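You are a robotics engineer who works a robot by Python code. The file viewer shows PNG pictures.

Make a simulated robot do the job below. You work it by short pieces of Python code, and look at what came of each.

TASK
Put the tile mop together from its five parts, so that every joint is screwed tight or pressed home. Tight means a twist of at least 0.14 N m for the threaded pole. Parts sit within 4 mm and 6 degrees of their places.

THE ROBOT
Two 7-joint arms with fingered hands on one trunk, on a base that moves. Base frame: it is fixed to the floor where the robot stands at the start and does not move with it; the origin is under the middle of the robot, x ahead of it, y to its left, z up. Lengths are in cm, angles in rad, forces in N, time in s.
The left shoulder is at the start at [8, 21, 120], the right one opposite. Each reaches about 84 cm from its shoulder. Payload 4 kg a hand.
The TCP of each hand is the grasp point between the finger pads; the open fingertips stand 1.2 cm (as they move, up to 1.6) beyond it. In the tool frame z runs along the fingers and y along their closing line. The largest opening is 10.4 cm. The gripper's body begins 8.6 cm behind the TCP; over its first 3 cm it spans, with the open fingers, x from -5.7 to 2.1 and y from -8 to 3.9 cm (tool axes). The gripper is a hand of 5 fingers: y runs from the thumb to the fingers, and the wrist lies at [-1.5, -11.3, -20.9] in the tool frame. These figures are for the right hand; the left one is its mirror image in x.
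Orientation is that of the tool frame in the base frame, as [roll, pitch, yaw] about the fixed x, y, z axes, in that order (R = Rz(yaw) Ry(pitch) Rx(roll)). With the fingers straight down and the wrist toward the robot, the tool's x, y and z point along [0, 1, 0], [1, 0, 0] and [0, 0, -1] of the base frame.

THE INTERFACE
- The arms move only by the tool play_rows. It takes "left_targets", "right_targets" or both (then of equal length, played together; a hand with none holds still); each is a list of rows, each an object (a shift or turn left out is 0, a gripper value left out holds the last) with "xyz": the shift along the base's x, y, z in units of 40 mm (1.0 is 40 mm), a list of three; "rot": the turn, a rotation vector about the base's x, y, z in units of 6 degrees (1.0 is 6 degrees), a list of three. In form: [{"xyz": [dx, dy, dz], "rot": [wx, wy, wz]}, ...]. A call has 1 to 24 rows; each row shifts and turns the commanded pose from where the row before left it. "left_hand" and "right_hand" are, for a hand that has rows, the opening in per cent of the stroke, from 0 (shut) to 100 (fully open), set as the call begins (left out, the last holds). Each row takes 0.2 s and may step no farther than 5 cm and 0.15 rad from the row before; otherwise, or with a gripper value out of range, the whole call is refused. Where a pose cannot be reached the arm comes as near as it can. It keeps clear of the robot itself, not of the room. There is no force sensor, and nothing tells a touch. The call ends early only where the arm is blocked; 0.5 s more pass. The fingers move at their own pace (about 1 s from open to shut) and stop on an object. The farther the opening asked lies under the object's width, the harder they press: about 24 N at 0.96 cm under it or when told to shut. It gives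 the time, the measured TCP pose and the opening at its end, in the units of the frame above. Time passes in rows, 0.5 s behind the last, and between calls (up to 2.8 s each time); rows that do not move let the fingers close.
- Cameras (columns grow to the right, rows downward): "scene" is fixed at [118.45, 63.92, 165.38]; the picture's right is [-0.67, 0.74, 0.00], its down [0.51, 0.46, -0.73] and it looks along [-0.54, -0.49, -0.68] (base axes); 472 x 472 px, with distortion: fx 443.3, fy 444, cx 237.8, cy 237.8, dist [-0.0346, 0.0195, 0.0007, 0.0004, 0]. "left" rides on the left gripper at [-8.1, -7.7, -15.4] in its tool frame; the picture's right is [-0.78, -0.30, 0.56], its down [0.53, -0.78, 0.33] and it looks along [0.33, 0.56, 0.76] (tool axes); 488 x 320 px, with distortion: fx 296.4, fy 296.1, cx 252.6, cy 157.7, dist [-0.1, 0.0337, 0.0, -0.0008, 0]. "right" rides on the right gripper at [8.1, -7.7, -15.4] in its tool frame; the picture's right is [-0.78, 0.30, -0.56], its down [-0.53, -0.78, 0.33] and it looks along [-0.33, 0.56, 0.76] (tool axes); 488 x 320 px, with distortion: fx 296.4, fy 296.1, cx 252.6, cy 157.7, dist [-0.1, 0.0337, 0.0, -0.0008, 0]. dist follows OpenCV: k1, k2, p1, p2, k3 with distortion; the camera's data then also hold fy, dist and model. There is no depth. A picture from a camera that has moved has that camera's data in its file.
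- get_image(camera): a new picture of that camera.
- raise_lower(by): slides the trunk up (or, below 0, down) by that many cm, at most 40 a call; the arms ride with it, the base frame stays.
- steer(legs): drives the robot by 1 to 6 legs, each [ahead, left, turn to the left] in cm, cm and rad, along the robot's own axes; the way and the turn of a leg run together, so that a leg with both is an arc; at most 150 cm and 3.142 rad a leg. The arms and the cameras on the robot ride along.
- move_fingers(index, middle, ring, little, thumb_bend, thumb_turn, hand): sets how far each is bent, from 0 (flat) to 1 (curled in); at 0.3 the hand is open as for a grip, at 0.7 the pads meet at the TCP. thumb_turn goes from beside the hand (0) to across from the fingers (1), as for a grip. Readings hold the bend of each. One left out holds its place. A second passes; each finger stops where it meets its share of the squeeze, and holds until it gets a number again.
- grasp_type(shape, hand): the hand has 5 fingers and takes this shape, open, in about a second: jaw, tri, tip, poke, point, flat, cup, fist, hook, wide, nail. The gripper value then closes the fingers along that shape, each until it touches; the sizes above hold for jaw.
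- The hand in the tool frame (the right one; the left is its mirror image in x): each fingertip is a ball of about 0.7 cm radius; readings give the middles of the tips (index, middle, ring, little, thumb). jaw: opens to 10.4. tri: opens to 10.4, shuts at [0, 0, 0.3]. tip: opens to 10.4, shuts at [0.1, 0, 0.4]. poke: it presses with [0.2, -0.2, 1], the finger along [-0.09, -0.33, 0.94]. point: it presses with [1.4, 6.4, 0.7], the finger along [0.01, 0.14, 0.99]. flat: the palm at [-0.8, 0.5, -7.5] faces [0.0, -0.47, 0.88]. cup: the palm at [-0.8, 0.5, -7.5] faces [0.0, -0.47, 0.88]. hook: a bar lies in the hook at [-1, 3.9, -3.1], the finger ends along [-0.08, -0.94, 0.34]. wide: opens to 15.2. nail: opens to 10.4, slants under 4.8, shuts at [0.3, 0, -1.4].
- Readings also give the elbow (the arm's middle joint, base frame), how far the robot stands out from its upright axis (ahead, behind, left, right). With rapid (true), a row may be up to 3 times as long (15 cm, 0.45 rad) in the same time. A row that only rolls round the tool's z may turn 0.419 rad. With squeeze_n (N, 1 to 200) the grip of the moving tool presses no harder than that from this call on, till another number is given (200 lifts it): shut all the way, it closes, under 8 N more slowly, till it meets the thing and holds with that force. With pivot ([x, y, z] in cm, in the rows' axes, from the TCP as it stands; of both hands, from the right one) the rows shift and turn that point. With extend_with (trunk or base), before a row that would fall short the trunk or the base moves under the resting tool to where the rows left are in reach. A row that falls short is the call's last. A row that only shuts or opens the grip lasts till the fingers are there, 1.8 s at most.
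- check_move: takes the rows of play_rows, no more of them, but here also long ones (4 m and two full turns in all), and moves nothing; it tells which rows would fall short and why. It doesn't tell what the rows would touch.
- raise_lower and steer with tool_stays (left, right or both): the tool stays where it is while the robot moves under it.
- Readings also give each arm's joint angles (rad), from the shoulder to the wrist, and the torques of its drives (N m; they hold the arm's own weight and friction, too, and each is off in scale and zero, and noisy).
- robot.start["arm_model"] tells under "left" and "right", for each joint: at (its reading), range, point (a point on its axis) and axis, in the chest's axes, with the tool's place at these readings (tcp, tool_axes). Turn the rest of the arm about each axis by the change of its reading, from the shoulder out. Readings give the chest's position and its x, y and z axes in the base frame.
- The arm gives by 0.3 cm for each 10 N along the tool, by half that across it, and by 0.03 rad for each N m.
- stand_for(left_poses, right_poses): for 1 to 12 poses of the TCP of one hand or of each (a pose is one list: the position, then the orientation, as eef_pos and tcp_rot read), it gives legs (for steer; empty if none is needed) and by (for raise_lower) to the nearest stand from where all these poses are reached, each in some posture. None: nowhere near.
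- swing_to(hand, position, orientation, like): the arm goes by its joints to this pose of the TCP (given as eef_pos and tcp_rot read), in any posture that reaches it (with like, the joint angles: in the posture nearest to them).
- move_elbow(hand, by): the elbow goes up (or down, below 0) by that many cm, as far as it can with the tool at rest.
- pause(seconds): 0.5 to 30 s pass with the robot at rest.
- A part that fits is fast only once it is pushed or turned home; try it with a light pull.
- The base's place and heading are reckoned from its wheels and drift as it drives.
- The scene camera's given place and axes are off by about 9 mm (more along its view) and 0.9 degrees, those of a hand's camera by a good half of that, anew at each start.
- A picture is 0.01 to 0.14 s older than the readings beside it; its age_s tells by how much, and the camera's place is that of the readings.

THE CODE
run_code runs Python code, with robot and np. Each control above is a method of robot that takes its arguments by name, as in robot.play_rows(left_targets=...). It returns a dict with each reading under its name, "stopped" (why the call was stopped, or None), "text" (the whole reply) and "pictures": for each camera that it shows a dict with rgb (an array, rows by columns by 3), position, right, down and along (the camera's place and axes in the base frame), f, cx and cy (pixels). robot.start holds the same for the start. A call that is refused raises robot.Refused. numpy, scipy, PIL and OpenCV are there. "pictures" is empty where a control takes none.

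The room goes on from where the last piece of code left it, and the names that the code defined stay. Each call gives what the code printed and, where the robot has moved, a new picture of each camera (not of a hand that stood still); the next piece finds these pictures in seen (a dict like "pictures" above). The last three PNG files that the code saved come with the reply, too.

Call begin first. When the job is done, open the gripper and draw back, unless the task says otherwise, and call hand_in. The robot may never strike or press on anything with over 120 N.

Request:
begin()

```text
The code runs in /workdir/runs/start0.
t: 0.0
left_eef_pos: [45.06, 35.32, 113.04]
left_tcp_rot: [-3.14, 0.002, 1.572]
left_grip_width: 10.37
left_shape: jaw
left_bend: [0.3, 0.3, 0.3, 0.3, 0.3, 0.97]
left_fingertips: [[-0.61, 5.78, 0.25], [1.14, 5.9, 0.49], [2.8, 5.97, -0.01], [4.31, 5.69, -1.83], [-0.01, -5.83, 0.22]]
left_joint angles: [1.023, 1.208, -0.536, 1.847, 1.012, -2.014, 0.248]
left_joint torques: [-0.48, 11.86, 2.17, 0.69, -0.01, 0.88, 0.05]
left_elbow: [21.48, 44.9, 107.74]
right_eef_pos: [59.16, -3.67, 115.53]
right_tcp_rot: [-3.14, 0.002, 1.571]
right_grip_width: 10.34
right_shape: jaw
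right_bend: [0.3, 0.3, 0.3, 0.3, 0.3, 0.97]
right_fingertips: [[0.61, 5.88, 0.38], [-0.96, 5.91, 0.34], [-2.8, 5.98, 0.07], [-4.27, 5.75, -1.88], [0.08, -5.9, 0.22]]
right_joint angles: [-0.44, 1.306, 0.096, 1.285, -0.347, -1.946, 0.15]
right_joint torques: [0.33, 16.88, -0.93, 3.36, -0.11, 0.89, -0.02]
right_elbow: [33.58, -8.68, 110.36]
trunk travel left (down, up): [-57.5, 26.5]
robot x, y, heading: [0.33, 0.13, 0.002]
stands out: [66.8, 27.0, 52.2, 29.4]
chest position: [0.21, 0.18, 119.99]
chest axes: [[1.0, 0.0, -0.0028], [0.0, 1.0, -0.0014], [0.0028, 0.0014, 1.0]]
at 0 s; pictures: scene, right, left
```

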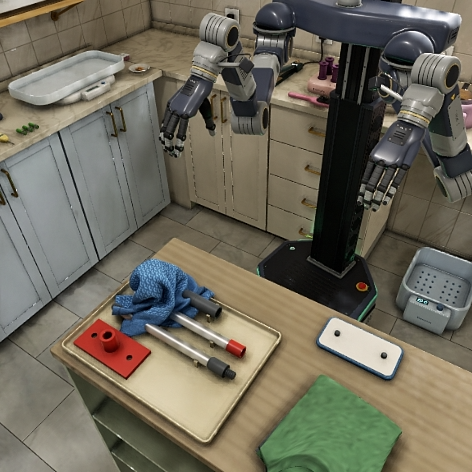

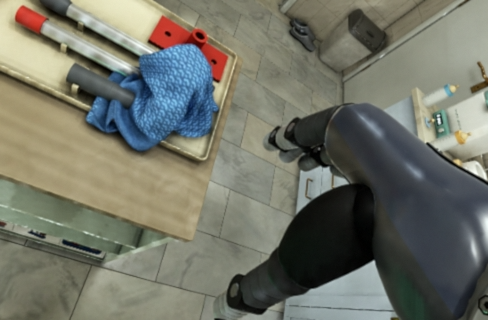

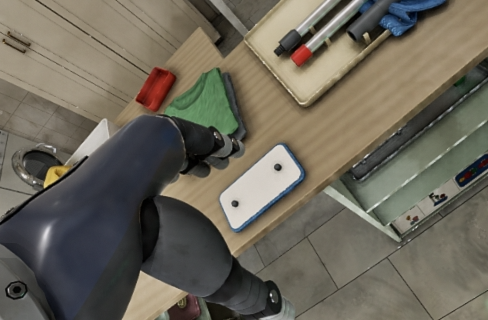

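```python
import numpy as np, cv2, json
from PIL import Image
print(robot.start.keys())
P=robot.start['pictures']
for k,v in P.items():
    print(k,{a:(b if a!='rgb' else b.shape) for a,b in v.items()})
print(robot.start['arm_model'])
def save(img,name,s=2,crop=None):
    if crop is not None:
        x0,y0,x1,y1=crop; img=img[y0:y1,x0:x1]
    im=cv2.resize(np.ascontiguousarray(img),None,fx=s,fy=s,interpolation=cv2.INTER_CUBIC)
    Image.fromarray(im).save(name)
save(P['scene']['rgb'],'s.png',4,(40,230,300,460))
save(P['right']['rgb'],'r.png',4,(0,0,260,200))
save(P['left']['rgb'],'l.png',3,(120,0,488,260))
```

```text
dict_keys(['stopped', 'text', 't', 'left_eef_pos', 'left_tcp_rot', 'left_grip_width', 'left_shape', 'left_bend', 'left_fingertips', 'left_joint angles', 'left_joint torques', 'left_elbow', 'right_eef_pos', 'right_tcp_rot', 'right_grip_width', 'right_shape', 'right_bend', 'right_fingertips', 'right_joint angles', 'right_joint torques', 'right_elbow', 'trunk travel left (down, up)', 'robot x, y, heading', 'stands out', 'chest position', 'chest axes', 'pictures', 'arm_model'])
scene {'position': array([118.45,  63.92, 165.38]), 'right': array([-0.6722,  0.7403,  0.    ]), 'down': array([ 0.5058,  0.4593, -0.7302]), 'along': array([-0.5406, -0.4909, -0.6832]), 'f': 443.3, 'cx': 237.8, 'cy': 237.8, 'fy': 444.0, 'dist': array([-0.0346,  0.0195,  0.0007,  0.0004,  0.    ]), 'model': 'radial', 'age_s': 0.118, 'rgb': (472, 472, 3)}
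right {'position': array([ 51.53,   4.46, 131.05]), 'right': array([ 0.2975, -0.775 ,  0.5575]), 'down': array([-0.7766, -0.5361, -0.3308]), 'along': array([ 0.5553, -0.3346, -0.7613]), 'f': 296.4, 'cx': 252.6, 'cy': 157.7, 'fy': 296.1, 'dist': array([-0.1   ,  0.0337,  0.    , -0.0008,  0.    ]), 'model': 'radial', 'age_s': 0.102, 'rgb': (320, 488, 3)}
left {'position': array([ 37.47,  27.23, 128.35]), 'right': array([-0.2968, -0.7767, -0.5556]), 'down': array([-0.7772,  0.5345, -0.3321]), 'along': array([ 0.555 ,  0.3333, -0.7622]), 'f': 296.4, 'cx': 252.6, 'cy': 157.7, 'fy': 296.1, 'dist': array([-0.1   ,  0.0337,  0.    , -0.0008,  0.    ]), 'model': 'radial', 'age_s': 0.118, 'rgb': (320, 488, 3)}
{'left': {'at': [1.02259, 1.20742, -0.53529, 1.84603, 1.01212, -2.01481, 0.24766], 'range': [[-1.8675, 1.8675], [-1.15192, 2.16421], [-2.56563, 2.56563], [0.03491, 2.56563], [-2.86234, 2.86234], [-2.00713, 2.00713], [-3.00197, 3.00197]], 'point': [[7.64, 20.82, 7.06], [7.66, 20.83, 0.06], [12.05, 28.02, -3.12], [21.12, 44.79, -12.14], [24.06, 41.12, -3.53], [32.98, 36.58, 14.24], [37.22, 36.59, 8.67]], 'axis': [[-0.0028, -0.0014, 1.0], [0.8534, -0.5212, 0.0017], [-0.4882, -0.7982, 0.3529], [0.6409, -0.6024, -0.4758], [-0.4374, 0.2227, -0.8713], [-0.1951, -0.9693, -0.1498], [-0.6049, -0.0013, 0.7963]], 'slides': [False, False, False, False, False, False, False], 'tcp': [44.41, 35.11, -6.64], 'tool_axes': [[-0.0001, 1.0, 0.0016], [1.0, 0.0001, 0.0039], [0.0039, 0.0016, -1.0]]}, 'right': {'at': [-0.44052, 1.30533, 0.09617, 1.28404, -0.3475, -1.94587, 0.15045], 'range': [[-1.8675, 1.8675], [-1.15192, 2.16421], [-2.56563, 2.56563], [0.03491, 2.56563], [-2.86234, 2.86234], [-2.00713, 2.00713], [-3.00197, 3.00197]], 'point': [[7.64, -21.18, 7.0], [7.66, -21.17, 0.0], [15.52, -17.46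, -2.33], [33.32, -8.86, -9.7], [36.7, -8.3, -0.51], [47.11, -5.47, 16.8], [51.35, -5.47, 11.23]], 'axis': [[0.0028, 0.0014, -1.0], [0.4264, -0.9045, 0.0], [0.8736, 0.4118, -0.2593], [0.4019, -0.911, -0.0928], [0.5103, 0.1387, 0.8487], [0.119, -0.9888, 0.09], [0.6055, 0.0004, -0.7958]], 'slides': [False, False, False, False, False, False, False], 'tcp': [58.55, -3.96, -4.06], 'tool_axes': [[0.0004, 1.0, 0.0008], [1.0, -0.0004, 0.0046], [0.0046, 0.0008, -1.0]]}}
at 0 s; pictures: s.png, r.png, l.png
```

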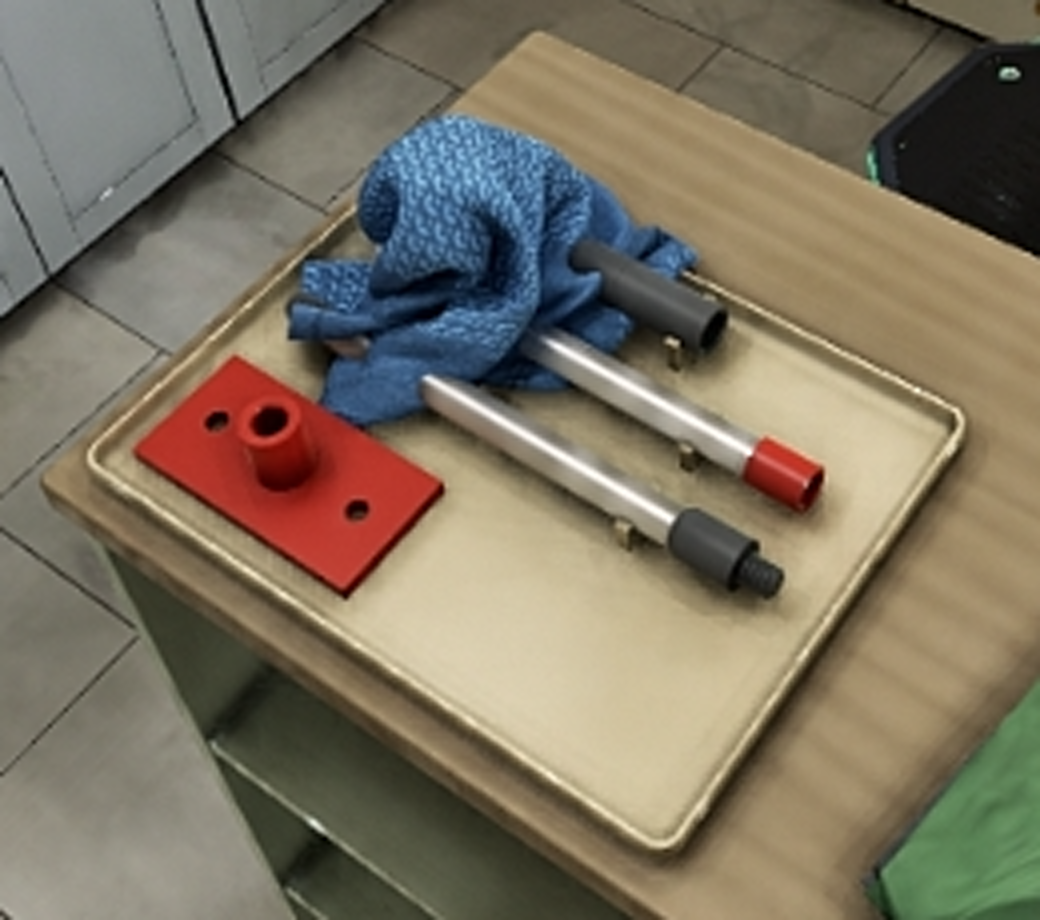

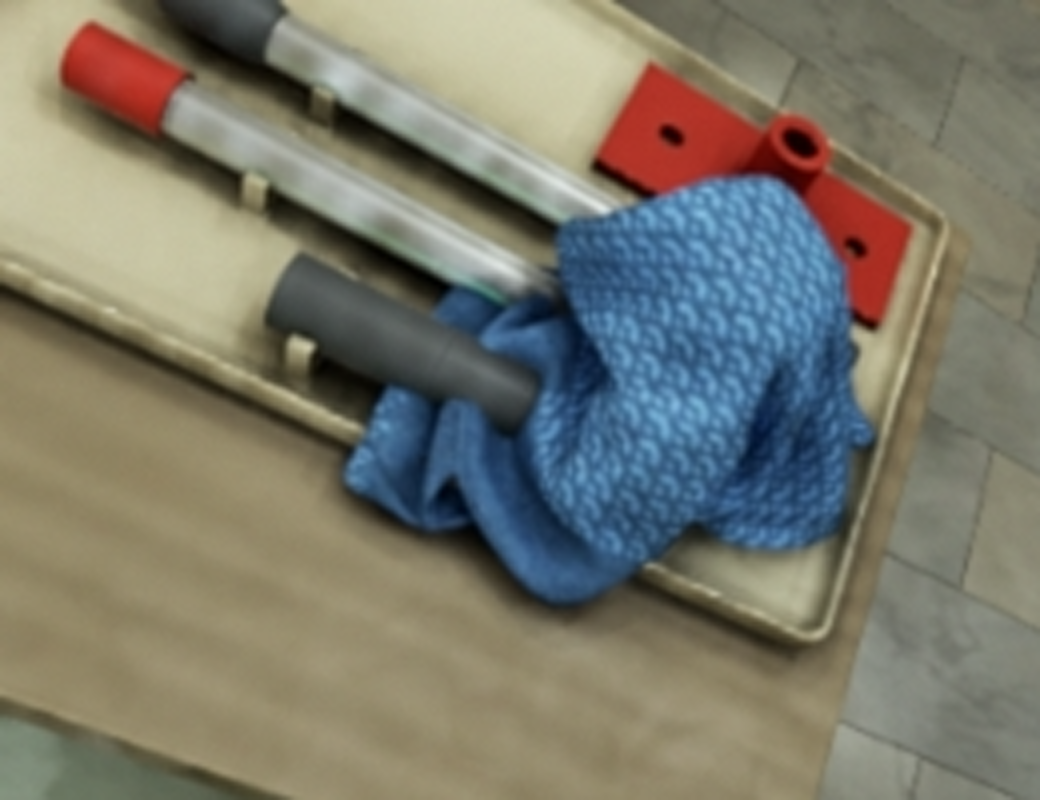

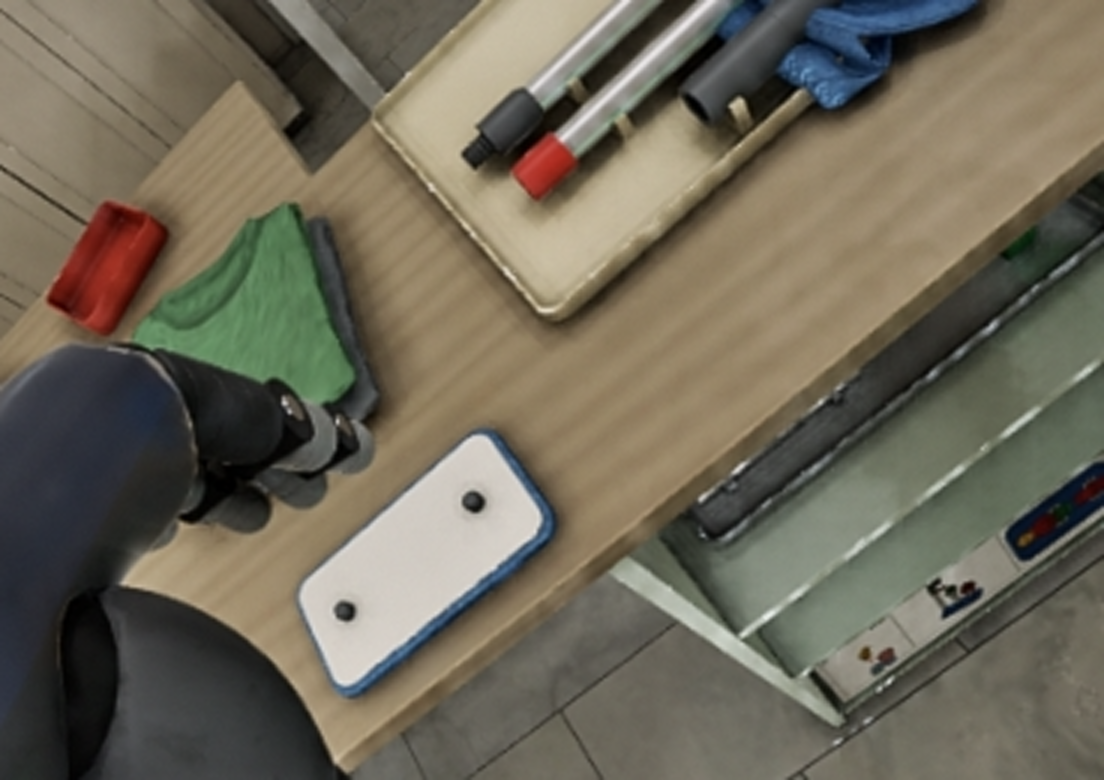

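```python
from scipy.spatial.transform import Rotation as Rot
def Kof(c): return np.array([[c['f'],0,c['cx']],[0,c.get('fy',c['f']),c['cy']],[0,0,1.]])
def Rof(c):
    R=np.array([c['right'],c['down'],c['along']]).T
    u,s,vt=np.linalg.svd(R); return u@vt
def ray(c,uv):
    p=cv2.undistortPoints(np.array([[uv]],float),Kof(c),np.array(c['dist'],float))[0,0]
    d=Rof(c)@np.array([p[0],p[1],1.]); return np.array(c['position'],float),d/np.linalg.norm(d)
def proj(c,X):
    X=np.atleast_2d(np.array(X,float)); Xc=(X-c['position'])@Rof(c)
    uv,_=cv2.projectPoints(Xc,np.zeros(3),np.zeros(3),Kof(c),np.array(c['dist'],float)); return uv[:,0,:]
def onz(c,uv,z):
    o,d=ray(c,uv); return o+d*(z-o[2])/d[2]
def tri(obs):
    A=np.zeros((3,3));b=np.zeros(3);rs=[]
    for c,uv in obs:
        o,d=ray(c,uv);M=np.eye(3)-np.outer(d,d);A+=M;b+=M@o;rs.append((o,M))
    X=np.linalg.solve(A,b); return X,[round(float(np.linalg.norm(M@(X-o))),2) for o,M in rs]
np.set_printoptions(precision=2,suppress=True,linewidth=150)
def up(u,v,s,x0=0,y0=0): return ((u+.5)/s-.5+x0,(v+.5)/s-.5+y0)
S0,R0,L0=P['scene'],P['right'],P['left']
s=lambda u,v:(S0,up(u,v,4,40,230)); r=lambda u,v:(R0,up(u,v,4)); l=lambda u,v:(L0,up(u,v,3,120,0))
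print('socket',tri([s(270,419),r(798,142)]))
print('hole1',tri([s(357,510),r(671,133)]))
print('hole2',tri([s(217,420),r(855,246)]))
print('redend',tri([s(811,489),r(76,52),l(527,185)]))
print('gripend',tri([s(713,328),r(283,288),l(696,108)]))
print('thread end',tri([s(774,582),l(470,158)]))
print('stud1',tri([(S0,(337,333)),l(473,502)]))
print('stud2',tri([(S0,(384,355)),l(344,611)]))
print('tray corner',tri([s(962,418),l(552,316)]))
print('tray corner',tri([s(665,850),l(374,118)]))
print('tray corner',tri([s(90,458),r(946,222)]))
print('table corner',tri([(S0,(175,238)),(R0,(193,239))]))
print('table corner',tri([s(42,480),r(972,238)]))
```

```text
socket (array([98.  ,  7.43, 89.35]), [1.32, 1.32])
hole1 (array([97.29, 12.69, 85.42]), [1.26, 1.26])
hole2 (array([98.85,  2.23, 85.25]), [1.44, 1.44])
redend (array([81.08, 30.07, 86.51]), [0.89, 0.54, 0.38])
gripend (array([77.23, 19.22, 86.74]), [1.01, 0.77, 0.27])
thread end (array([86.06, 32.49, 86.84]), [0.65, 0.65])
stud1 (array([63.52, 42.27, 85.97]), [0.31, 0.31])
stud2 (array([61.85, 52.54, 86.27]), [0.26, 0.26])
tray corner (array([71.65, 33.13, 85.6 ]), [0.44, 0.44])
tray corner (array([98.49, 37.38, 85.68]), [0.63, 0.63])
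tray corner (array([104.83,  -1.12,  85.19]), [1.66, 1.66])
table corner (array([ 64.66, -10.42,  82.28]), [1.68, 1.68])
table corner (array([107.06,  -3.14,  83.58]), [1.7, 1.7])
at 0 s; pictures: none, as the robot has not moved
```

```python
for uv in [(175,238),(471,374),(50,350),(190,471)]: print('table',onz(S0,uv,84))
for uv in [(193,239),(0,175),(242,60)]: print('tableR',onz(R0,uv,84))
for uv in [(233,256),(487,52)]: print('tableL',onz(L0,uv,84))
for z in (10,20,30):
  print(z,[onz(S0,uv,z) for uv in [(258,268),(286,241),(376,292),(362,258),(355,318)]])
save(S0['rgb'],'s.png',2)
save(R0['rgb'],'r.png',2)
save(L0['rgb'],'l.png',2)
```

```text
table [65.46 -7.   84.  ]
table [52.12 67.88 84.  ]
table [106.75  -0.71  84.  ]
table [103.25  38.93  84.  ]
tableR [ 65.12 -11.41  84.  ]
tableR [60.25 16.63 84.  ]
tableR [107.87  -4.5   84.  ]
tableL [54.11 57.16 84.  ]
tableL [61.57  6.12 84.  ]
10 [array([  4.64, -26.38,  10.  ]), array([-19.24, -27.95,  10.  ]), array([-20.1 ,  23.06,  10.  ]), array([-34.73,   7.08,  10.  ]), array([-1.07, 23.63, 10.  ])]
20 [array([ 11.96, -20.57,  20.  ]), array([-10.37, -22.04,  20.  ]), array([-11.19,  25.69,  20.  ]), array([-24.87,  10.74,  20.  ]), array([ 6.63, 26.22, 20.  ])]
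30 [array([ 19.29, -14.75,  30.  ]), array([ -1.51, -16.12,  30.  ]), array([-2.27, 28.32, 30.  ]), array([-15.01,  14.4 ,  30.  ]), array([14.32, 28.81, 30.  ])]
at 0 s; pictures: s.png, r.png, l.png
```

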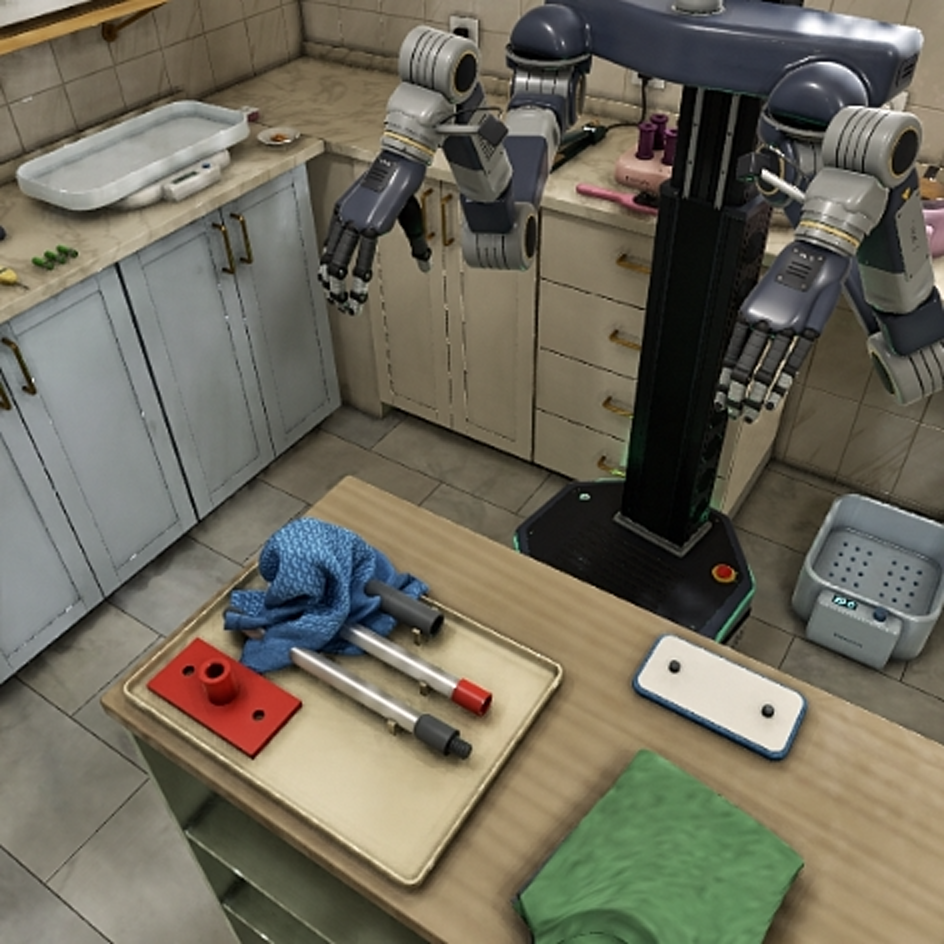

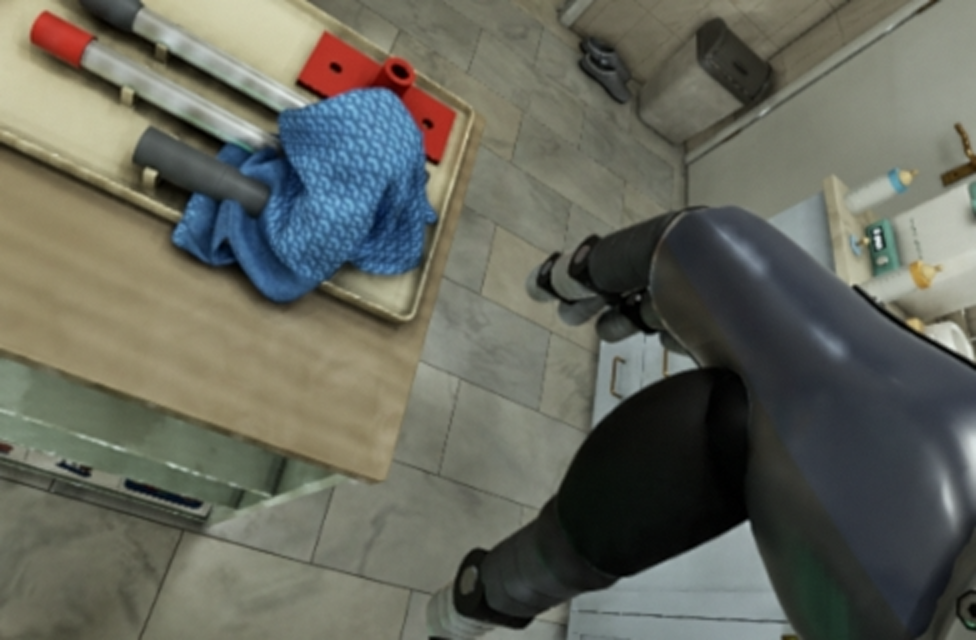

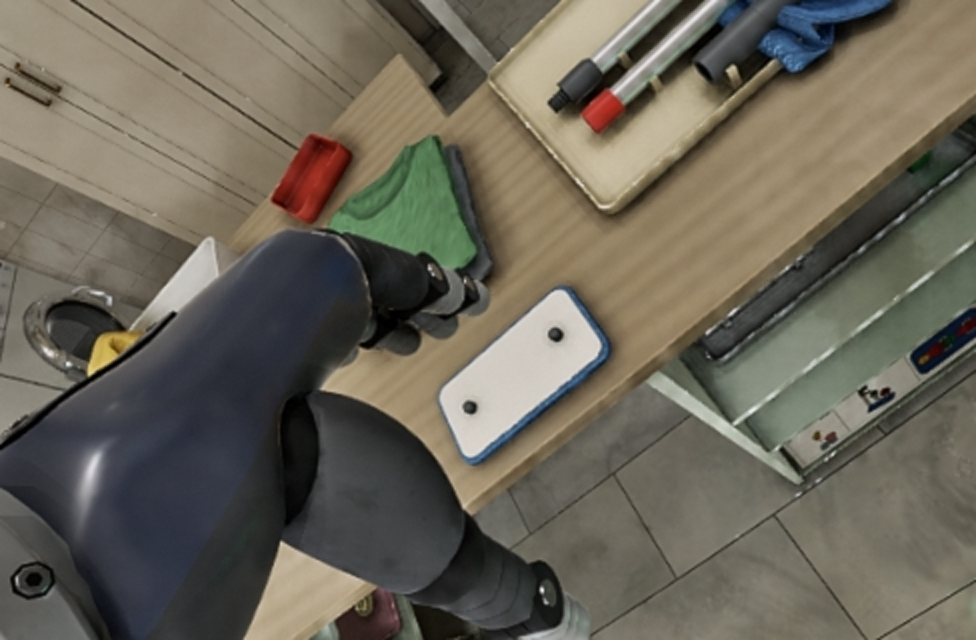

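```python
LAST={}
def keep(r):
    LAST.clear(); LAST.update(r); return r
r=keep(robot.raise_lower(by=10))
r=keep(robot.steer(legs=[[0,0,0.163],[23,10,0]]))
print(r['text'])
```

```text
t: 4.6
left_eef_pos: [59.04, 55.87, 123.11]
left_tcp_rot: [-3.142, 0.0, 1.736]
left_grip_width: 10.37
left_shape: jaw
left_bend: [0.3, 0.3, 0.3, 0.3, 0.3, 0.97]
left_fingertips: [[-0.61, 5.78, 0.25], [1.14, 5.9, 0.49], [2.8, 5.97, -0.01], [4.31, 5.69, -1.83], [-0.01, -5.83, 0.22]]
left_joint angles: [1.025, 1.208, -0.534, 1.848, 1.016, -2.018, 0.25]
left_joint torques: [-1.23, 11.3, 1.98, 0.44, -0.07, 1.0, -0.02]
left_elbow: [34.42, 61.62, 117.73]
right_eef_pos: [79.38, 19.48, 125.7]
right_tcp_rot: [-3.142, 0.001, 1.735]
right_grip_width: 10.34
right_shape: jaw
right_bend: [0.3, 0.3, 0.3, 0.3, 0.3, 0.97]
right_fingertips: [[0.61, 5.88, 0.38], [-0.96, 5.91, 0.34], [-2.8, 5.98, 0.07], [-4.27, 5.75, -1.88], [0.08, -5.9, 0.22]]
right_joint angles: [-0.44, 1.304, 0.094, 1.288, -0.346, -1.951, 0.15]
right_joint torques: [0.5, 17.16, -0.66, 3.06, -0.02, 0.97, 0.06]
right_elbow: [55.42, 10.58, 120.1]
trunk travel left (down, up): [-67.5, 16.5]
robot x, y, heading: [20.51, 13.28, 0.165]
stands out: [66.5, 27.0, 52.2, 29.5]
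chest position: [20.85, 13.81, 129.93]
chest axes: [[0.9866, 0.1634, -0.0006], [-0.1634, 0.9866, -0.0007], [0.0005, 0.0008, 1.0]]
at 5 s; pictures: scene, right, left
```

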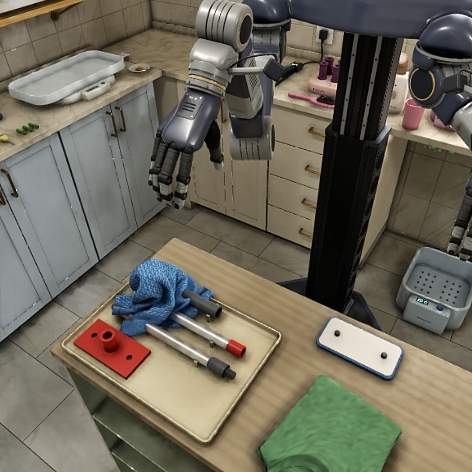

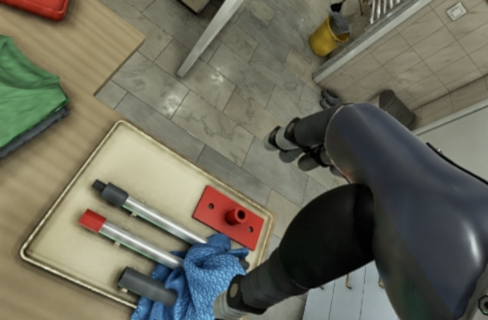

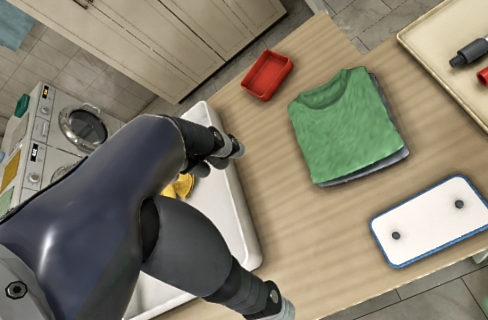

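```python
from scipy.optimize import least_squares
AM=robot.start['arm_model']
def fk_chest(h,q,allp=False):
    m=AM[h]; R=np.eye(3); t=np.zeros(3); pts=[]
    for i in range(7):
        a=np.array(m['axis'][i]);a=a/np.linalg.norm(a);p=np.array(m['point'][i])
        pts.append(R@p+t)
        Ri=Rot.from_rotvec(a*(q[i]-m['at'][i])).as_matrix()
        t=R@(p-Ri@p)+t; R=R@Ri
    T=R@np.array(m['tcp'])+t; Rt=R@np.array(m['tool_axes']).T
    return (T,Rt,pts) if allp else (T,Rt)
def chest(r=None):
    r=r or LAST; return np.array(r['chest position']),np.array(r['chest axes']).T
def fk(h,q,r=None,dz=0):
    c,C=chest(r); T,Rt,pts=fk_chest(h,q,True); c=c+[0,0,dz]
    return C@T+c,C@Rt,[C@p+c for p in pts]
def pose(h,r=None):
    r=r or LAST; return np.array(r[h+'_eef_pos'],float),Rot.from_euler('xyz',r[h+'_tcp_rot']).as_matrix()
def rv(R): return Rot.from_matrix(R).as_rotvec()
def Rv(v): return Rot.from_rotvec(v).as_matrix()
def Rz(d): return Rv([0,0,np.radians(d)])
def Rx(d): return Rv([np.radians(d),0,0])
def Ry(d): return Rv([0,np.radians(d),0])
def eul(R): return list(map(float,Rot.from_matrix(R).as_euler('xyz')))
for h in('left','right'):
    T,Rt,pts=fk(h,LAST[h+'_joint angles']); p,R=pose(h); print(T-p,np.degrees(rv(Rt@R.T)),pts[3],pts[5])
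def ik(h,p,R,q0=None,dz=0,w=0.02):
    q0=np.array(LAST[h+'_joint angles'] if q0 is None else q0,float); rg=np.array(AM[h]['range'])
    q0=np.clip(q0,rg[:,0]+.02,rg[:,1]-.02)
    def f(q):
        T,Rt,_=fk(h,q,dz=dz); return np.r_[T-p,30*rv(Rt@R.T),w*(q-q0)]
    o=least_squares(f,q0,bounds=(rg[:,0]+.01,rg[:,1]-.01)); return o.x,np.linalg.norm(o.fun[:6])
TH=9.4 # table yaw
DOWN=np.array([[0,1,0],[1,0,0],[0,0,-1.]]).T
def down(yaw=0): return Rz(TH+yaw)@DOWN
U=Rz(TH)[:,0];V=Rz(TH)[:,1];Z=np.array([0,0,1.])
def W(u,v,z): return U*u+V*v+Z*z
def uvz(p): p=np.array(p); return np.array([p@U,p@V,p[2]])
CMD={h:pose(h) for h in('left','right')}
def sync(h=None):
    for k in ([h] if h else ['left','right']): CMD[k]=pose(k)
def rows_between(p0,R0,p1,R1,n):
    d=(np.array(p1)-p0)/n/4; w=np.degrees(rv(R1@R0.T))/n/6
    return [{'xyz':list(map(float,d)),'rot':list(map(float,w))} for _ in range(n)]
def nrows(p0,R0,p1,R1,v,w):
    return max(1,int(np.ceil(max(np.linalg.norm(np.array(p1)-p0)/v,np.linalg.norm(rv(R1@R0.T))/w)-1e-9)))
def play(rows,hands=None,**kw):
    # rows: dict hand->list ; splits in calls of 24
    n=len(next(iter(rows.values()))); r=None
    for i in range(0,n,24):
        a={h+'_targets':rs[i:i+24] for h,rs in rows.items()}
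        if hands:
            for h,g in hands.items():
                if g is not None: a[h+'_hand']=float(g)
        r=keep(robot.play_rows(**a,**kw))
        for h,rs in rows.items():
            p,R=CMD[h]
            for x in rs[i:i+24]:
                p=p+4*np.array(x.get('xyz',[0,0,0])); R=Rv(np.radians(6*np.array(x.get('rot',[0,0,0]),float)))@R
            CMD[h]=(p,R)
        if r['stopped']:
            print('STOPPED',r['stopped'])
            for h in rows: sync(h)
            break
    return r
def err(h):
    p,R=pose(h); pc,Rc=CMD[h]; return p-pc,np.degrees(rv(R@Rc.T))
def move(h,p=None,R=None,v=3.0,w=0.11,grip=None,quiet=False,hold=0,**kw):
    p0,R0=CMD[h]; p=p0 if p is None else np.array(p,float); R=R0 if R is None else R
    rs=rows_between(p0,R0,p,R,nrows(p0,R0,p,R,v,w))+[{'xyz':[0,0,0],'rot':[0,0,0]}]*hold
    r=play({h:rs},{h:grip},**kw)
    if not quiet: st(h)
    return r
def move2(pl,Rl,pr,Rr,v=3.0,w=0.11,gl=None,gr=None,quiet=False,**kw):
    t={'left':(pl,Rl),'right':(pr,Rr)}
    t={h:(CMD[h][0] if a is None else np.array(a,float),CMD[h][1] if b is None else b) for h,(a,b) in t.items()}
    n=max(nrows(*CMD[h],*t[h],v,w) for h in t)
    r=play({h:rows_between(*CMD[h],*t[h],n) for h in t},{'left':gl,'right':gr},**kw)
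    if not quiet: st('left');st('right')
    return r
def st(h):
    e=err(h); print(h,'pos',pose(h)[0],'uvz',uvz(pose(h)[0]),'err',e[0],e[1],'w',LAST[h+'_grip_width'],'q',np.array(LAST[h+'_joint angles']))
def check(h,p,R,v=3.0,w=0.11):
    p0,R0=CMD[h]; n=min(24,nrows(p0,R0,p,R,v,w))
    r=robot.check_move(**{h+'_targets':rows_between(p0,R0,p,R,n)}); print(r['text'][:600])
VIEWS=[]
def snap(cam,tag=''):
    r=robot.get_image(camera=cam); c=r['pictures'][cam]; c['cam']=cam; c['tag']=tag
    rr=r if 'left_eef_pos' in r else LAST
    c['poses']={h:pose(h,rr) for h in('left','right')}; c['tips']={h:np.array(rr[h+'_fingertips']) for h in('left','right')}
    VIEWS.append(c); return c
CAMT={'left':(np.array([-8.1,-7.7,-15.4]),np.array([[-.78,-.30,.56],[.53,-.78,.33],[.33,.56,.76]]).T),
      'right':(np.array([8.1,-7.7,-15.4]),np.array([[-.78,.30,-.56],[-.53,-.78,.33],[-.33,.56,.76]]).T)}
r=robot.get_image(camera='left'); print(r.keys()); print(r['text'])
for h in('left','right'):
    c=snap(h); p,R=pose(h); print(R.T@(c['position']-p), R.T@Rof(c))
    CAMT[h]=(R.T@(c['position']-p),R.T@Rof(c))
```

```text
[-0.25 -0.18  0.15] [-0.01 -0.09 -0.  ] [ 34.3   61.47 117.76] [ 47.31  55.31 144.16]
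[-0.25 -0.05  0.12] [ 0.02 -0.09  0.02] [ 55.17  10.48 120.18] [ 68.14  16.11 146.71]
dict_keys(['stopped', 'text', 'taken', 'pictures'])
taken
[ -8.25  -7.71 -15.37] [[-0.78  0.53  0.33]
 [-0.3  -0.78  0.56]
 [ 0.56  0.33  0.76]]
[  8.36  -7.63 -15.5 ] [[-0.78 -0.53 -0.34]
 [ 0.29 -0.78  0.56]
 [-0.56  0.33  0.76]]
at 5 s; pictures: none, as the robot has not moved
```

```python
def lookpose(h,X,R,uv,d):
    t,Rc=CAMT[h]; c=seen[h] if h in seen else P[h]
    pp=cv2.undistortPoints(np.array([[uv]],float),Kof(P[h]),np.array(P[h]['dist'],float))[0,0]
    dr=R@Rc@np.array([pp[0],pp[1],1.]); dr/=np.linalg.norm(dr)
    return np.array(X)-d*dr-R@t
for h,X,uv,d,lst in [('left',[62.7,47.4,85],(340,170),36,[down(0),down(-40),down(40),down(-80)]),
                   ('right',[88,12,86],(140,170),40,[down(0),down(40),down(-30),down(80)])]:
    for R in lst:
        p=lookpose(h,X,R,uv,d); q,e=ik(h,p,R); print(h,uvz(p),q,round(e,2),uvz(fk(h,q)[2][3]))
```

```text
left [ 62.29  40.45 102.06] [ 1.22  0.26 -0.8   2.18  0.41 -1.71 -0.18] 0.0 [ 31.38  37.45 100.6 ]
left [ 66.53  44.23 102.06] [ 1.21  0.65 -0.77  1.71  1.04 -1.72 -0.77] 0.0 [ 35.14  47.43 105.19]
left [ 61.48  34.84 102.06] [ 1.12  0.58 -1.46  2.24  0.   -1.99  1.12] 0.0 [ 35.85  46.44 104.7 ]
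left [ 72.2   44.4  102.06] [ 0.89  0.96 -0.68  1.13  1.26 -1.88 -1.42] 0.0 [ 44.49  50.22 111.51]
right [ 81.14  -8.66 107.4 ] [-0.21  0.75  0.27  1.58 -0.16 -1.66 -0.12] 0.0 [ 49.13  -6.35 106.8 ]
right [ 86.86 -12.14 107.4 ] [ 0.01  1.03  0.36  1.07  0.21 -1.68 -0.9 ] 0.0 [ 55.3  -10.56 112.97]
right [ 79.1   -4.02 107.4 ] [-0.4   0.75  0.15  1.57 -0.55 -1.77  0.52] 0.0 [ 47.95  -3.29 106.69]
right [ 93.48 -11.12 107.4 ] [ 0.18  1.52  0.15  0.04  0.49 -1.52 -1.59] 2.89 [ 59.93 -16.01 126.55]
at 5 s; pictures: none, as the robot has not moved
```

```python
def sheet(imgs,name,s=2,cols=2):
    ims=[cv2.resize(np.ascontiguousarray(i),None,fx=s,fy=s,interpolation=cv2.INTER_CUBIC) for i in imgs]
    hh=max(i.shape[0] for i in ims);ww=max(i.shape[1] for i in ims); rows=(len(ims)+cols-1)//cols
    o=np.zeros((rows*hh,cols*ww,3),np.uint8)
    for k,i in enumerate(ims): o[k//cols*hh:k//cols*hh+i.shape[0],k%cols*ww:k%cols*ww+i.shape[1]]=i
    Image.fromarray(o).save(name)
Ls=[];Rs=[]
for y in (40,0,-40,-80):
    R=down(y); move('left',lookpose('left',[62.7,47.4,85],R,(340,170),37),R); robot.pause(seconds=0.5); c=snap('left'); Ls.append(c)
    p,R=pose('left'); print(R.T@(c['position']-p), R.T@(c['position']-CMD['left'][0]))
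for y in (-30,0,40):
    R=down(y); move('right',lookpose('right',[88,12,86],R,(140,170),41),R); robot.pause(seconds=0.5); c=snap('right'); Rs.append(c)
    p,R=pose('right'); print(R.T@(c['position']-p), R.T@(c['position']-CMD['right'][0]))
sheet([c['rgb'] for c in Ls],'a.png',1.6); sheet([c['rgb'] for c in Rs],'b.png',1.6)
```

```text
left pos [ 55.14  44.23 103.  ] uvz [ 61.62  34.63 103.  ] err [0.36 0.22 0.04] [-0.09 -0.15  0.23] w 10.37 q [ 1.08  1.12 -1.67  2.26  0.49 -1.91  1.68]
[ -8.32  -7.73 -15.28] [ -8.45  -7.34 -15.32]
left pos [ 54.53  49.9  102.96] uvz [ 61.95  40.32 102.96] err [ 0.07  0.   -0.  ] [-0.07  0.43  0.01] w 10.37 q [ 1.63  1.37 -1.76  2.22  0.89 -1.04  0.73]
[ -8.2   -7.65 -15.25] [ -8.21  -7.58 -15.25]
left pos [ 58.2   54.57 102.92] uvz [ 66.33  44.33 102.92] err [ 0.21 -0.04 -0.04] [-0.08 -0.13 -0.33] w 10.37 q [ 1.55  1.4  -1.66  1.75  1.75 -0.95 -0.62]
[ -8.21  -7.69 -15.43] [ -8.14  -7.49 -15.39]
left pos [ 63.87  56.04 102.99] uvz [ 72.17  44.86 102.99] err [0.14 0.09 0.03] [ 0.09  0.03 -0.15] w 10.37 q [ 1.13  1.38 -1.51  1.16  2.   -1.43 -1.43]
[ -8.15  -7.53 -15.21] [ -7.99  -7.57 -15.24]
right pos [ 78.53   9.24 108.29] uvz [ 78.98  -3.71 108.29] err [ 0.18  0.1  -0.03] [ 0.03  0.09 -0.19] w 10.34 q [-0.39  0.76  0.13  1.59 -0.55 -1.81  0.52]
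[  8.08  -7.76 -15.58] [  8.24  -7.63 -15.54]
right pos [ 81.26   4.77 108.35] uvz [ 80.95  -8.57 108.35] err [0.19 0.07 0.03] [-0.1  -0.11  0.24] w 10.34 q [-0.17  0.75  0.21  1.62 -0.12 -1.7  -0.1 ]
[  8.23  -7.78 -15.49] [  8.27  -7.59 -15.51]
right pos [ 87.49   2.01 108.44] uvz [ 86.64 -12.31 108.44] err [0.1  0.05 0.12] [-0.22 -0.03 -0.23] w 10.34 q [ 0.08  1.01  0.24  1.11  0.31 -1.7  -0.84]
[  8.03  -7.65 -15.38] [  7.99  -7.55 -15.5 ]
at 22 s; pictures: scene, right, left, a.png, b.png
```

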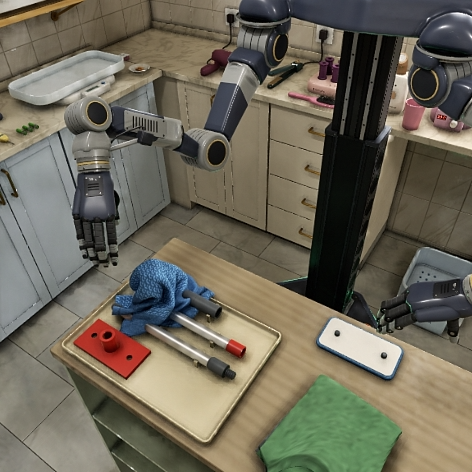

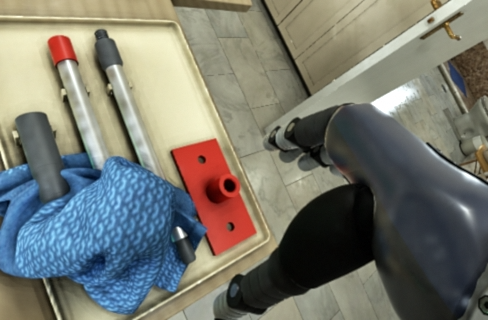

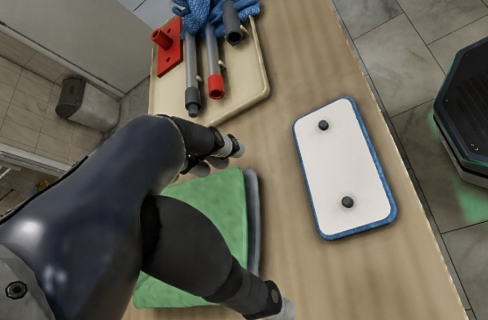

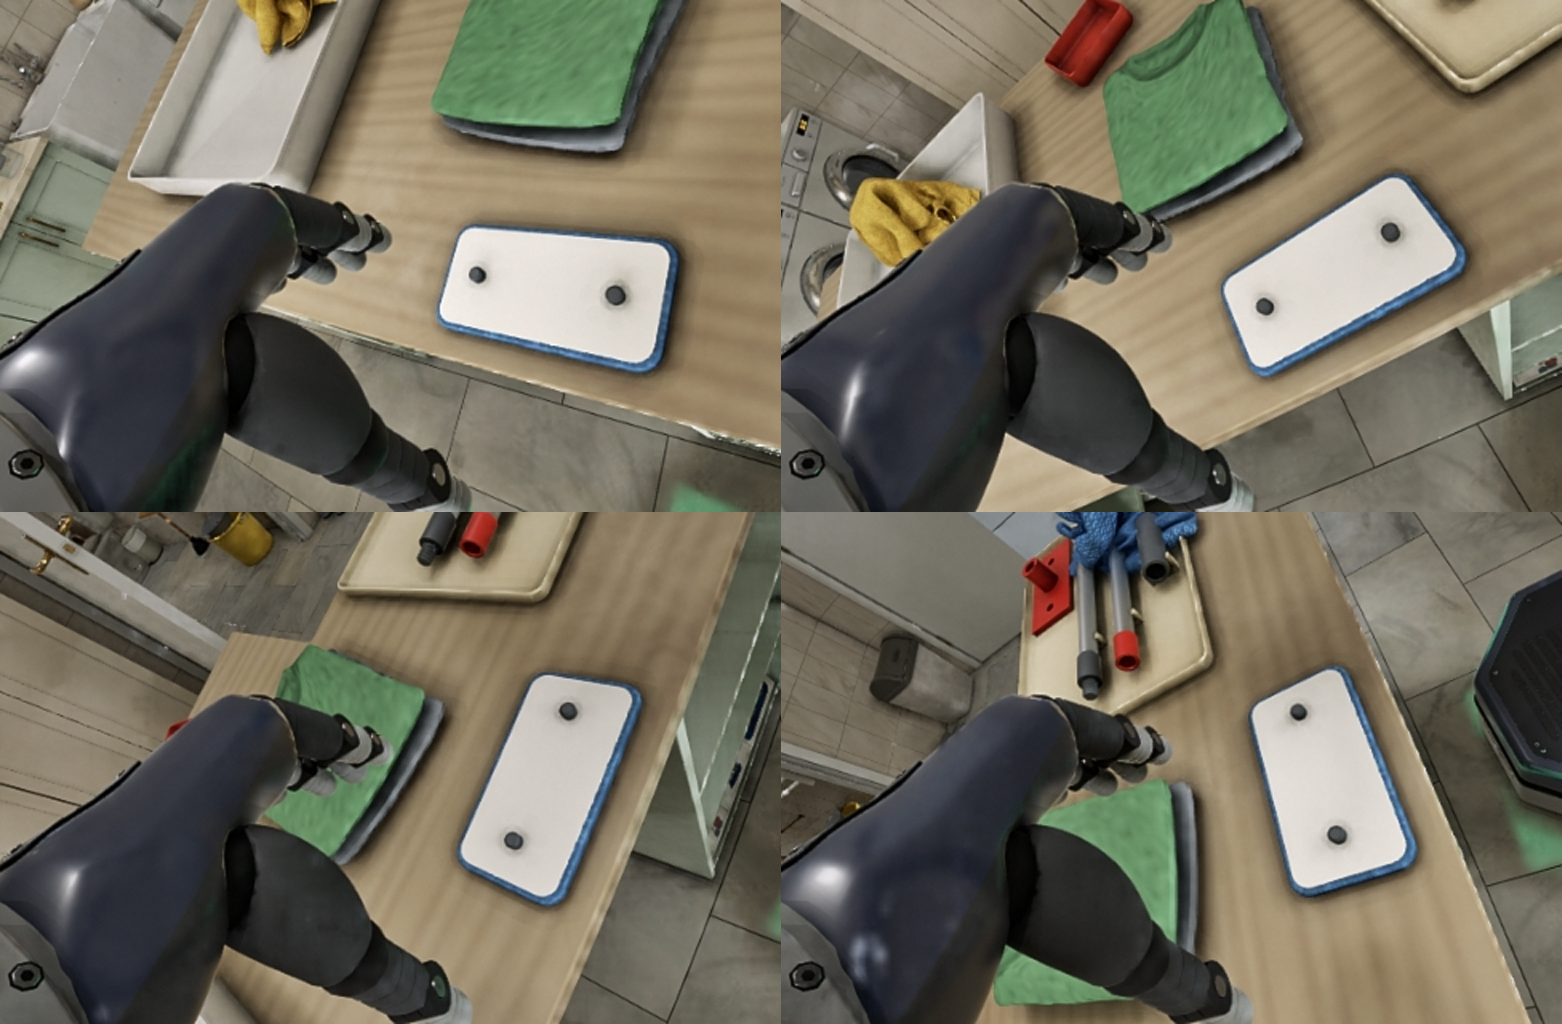

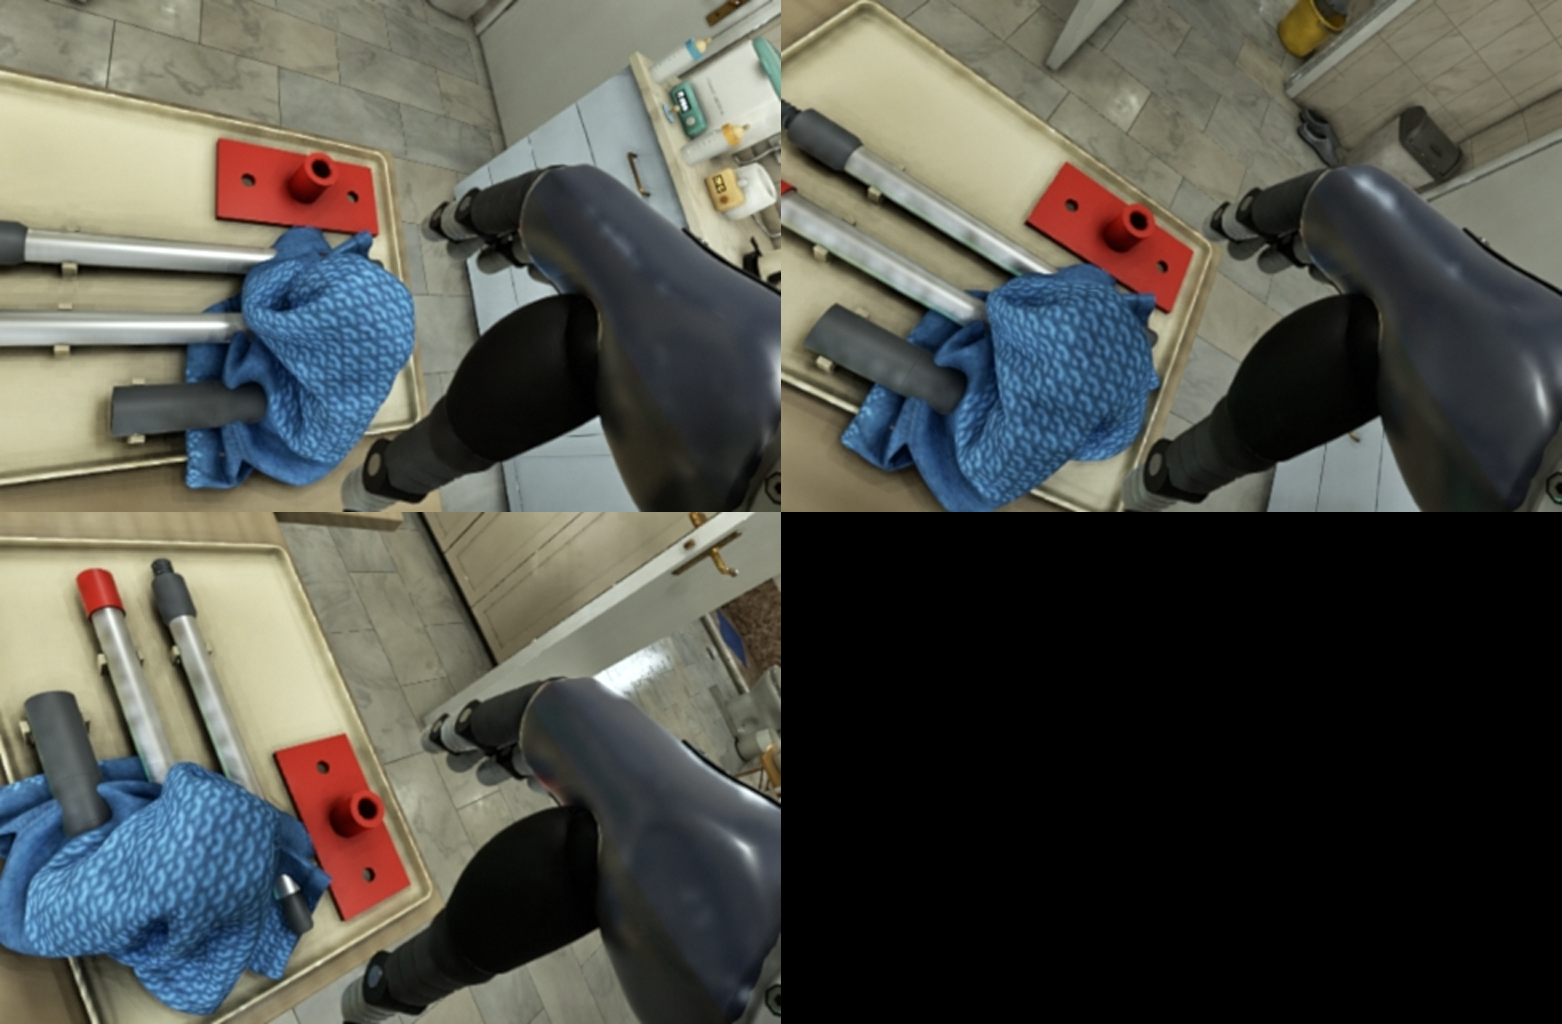

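```python
Cs=[]
for R,d in ((down(20),33),(down(-50),33)):
    p=lookpose('right',[85,5,89],R,(150,160),d); print(uvz(p),ik('right',p,R))
    move('right',p,R); robot.pause(seconds=0.5); c=snap('right'); Cs.append(c); Rs.append(c)
save(Cs[0]['rgb'],'a.png',3.2,(0,0,330,320));save(Cs[1]['rgb'],'b.png',3.2,(0,0,330,320))
```

```text
[ 80.9  -16.94 103.35] (array([ 0.07,  0.71,  0.31,  1.47,  0.2 , -1.65, -0.64]), np.float64(1.3573838660884165e-05))
right pos [ 82.75  -3.52 103.25] uvz [ 81.06 -16.99 103.25] err [ 0.17 -0.03 -0.1 ] [ 0.08 -0.26 -0.28] w 10.34 q [ 0.07  0.72  0.32  1.47  0.2  -1.65 -0.64]
[ 75.88  -8.14 103.35] (array([-0.37,  0.61,  0.12,  1.62, -0.67, -1.84,  0.81]), np.float64(3.6498949192256534e-05))
right pos [ 76.3    4.42 103.45] uvz [ 76.    -8.1  103.45] err [0.11 0.06 0.1 ] [-0.24  0.25 -0.18] w 10.34 q [-0.42  0.62  0.2   1.62 -0.71 -1.82  0.79]
at 27 s; pictures: scene, right, a.png, b.png
```

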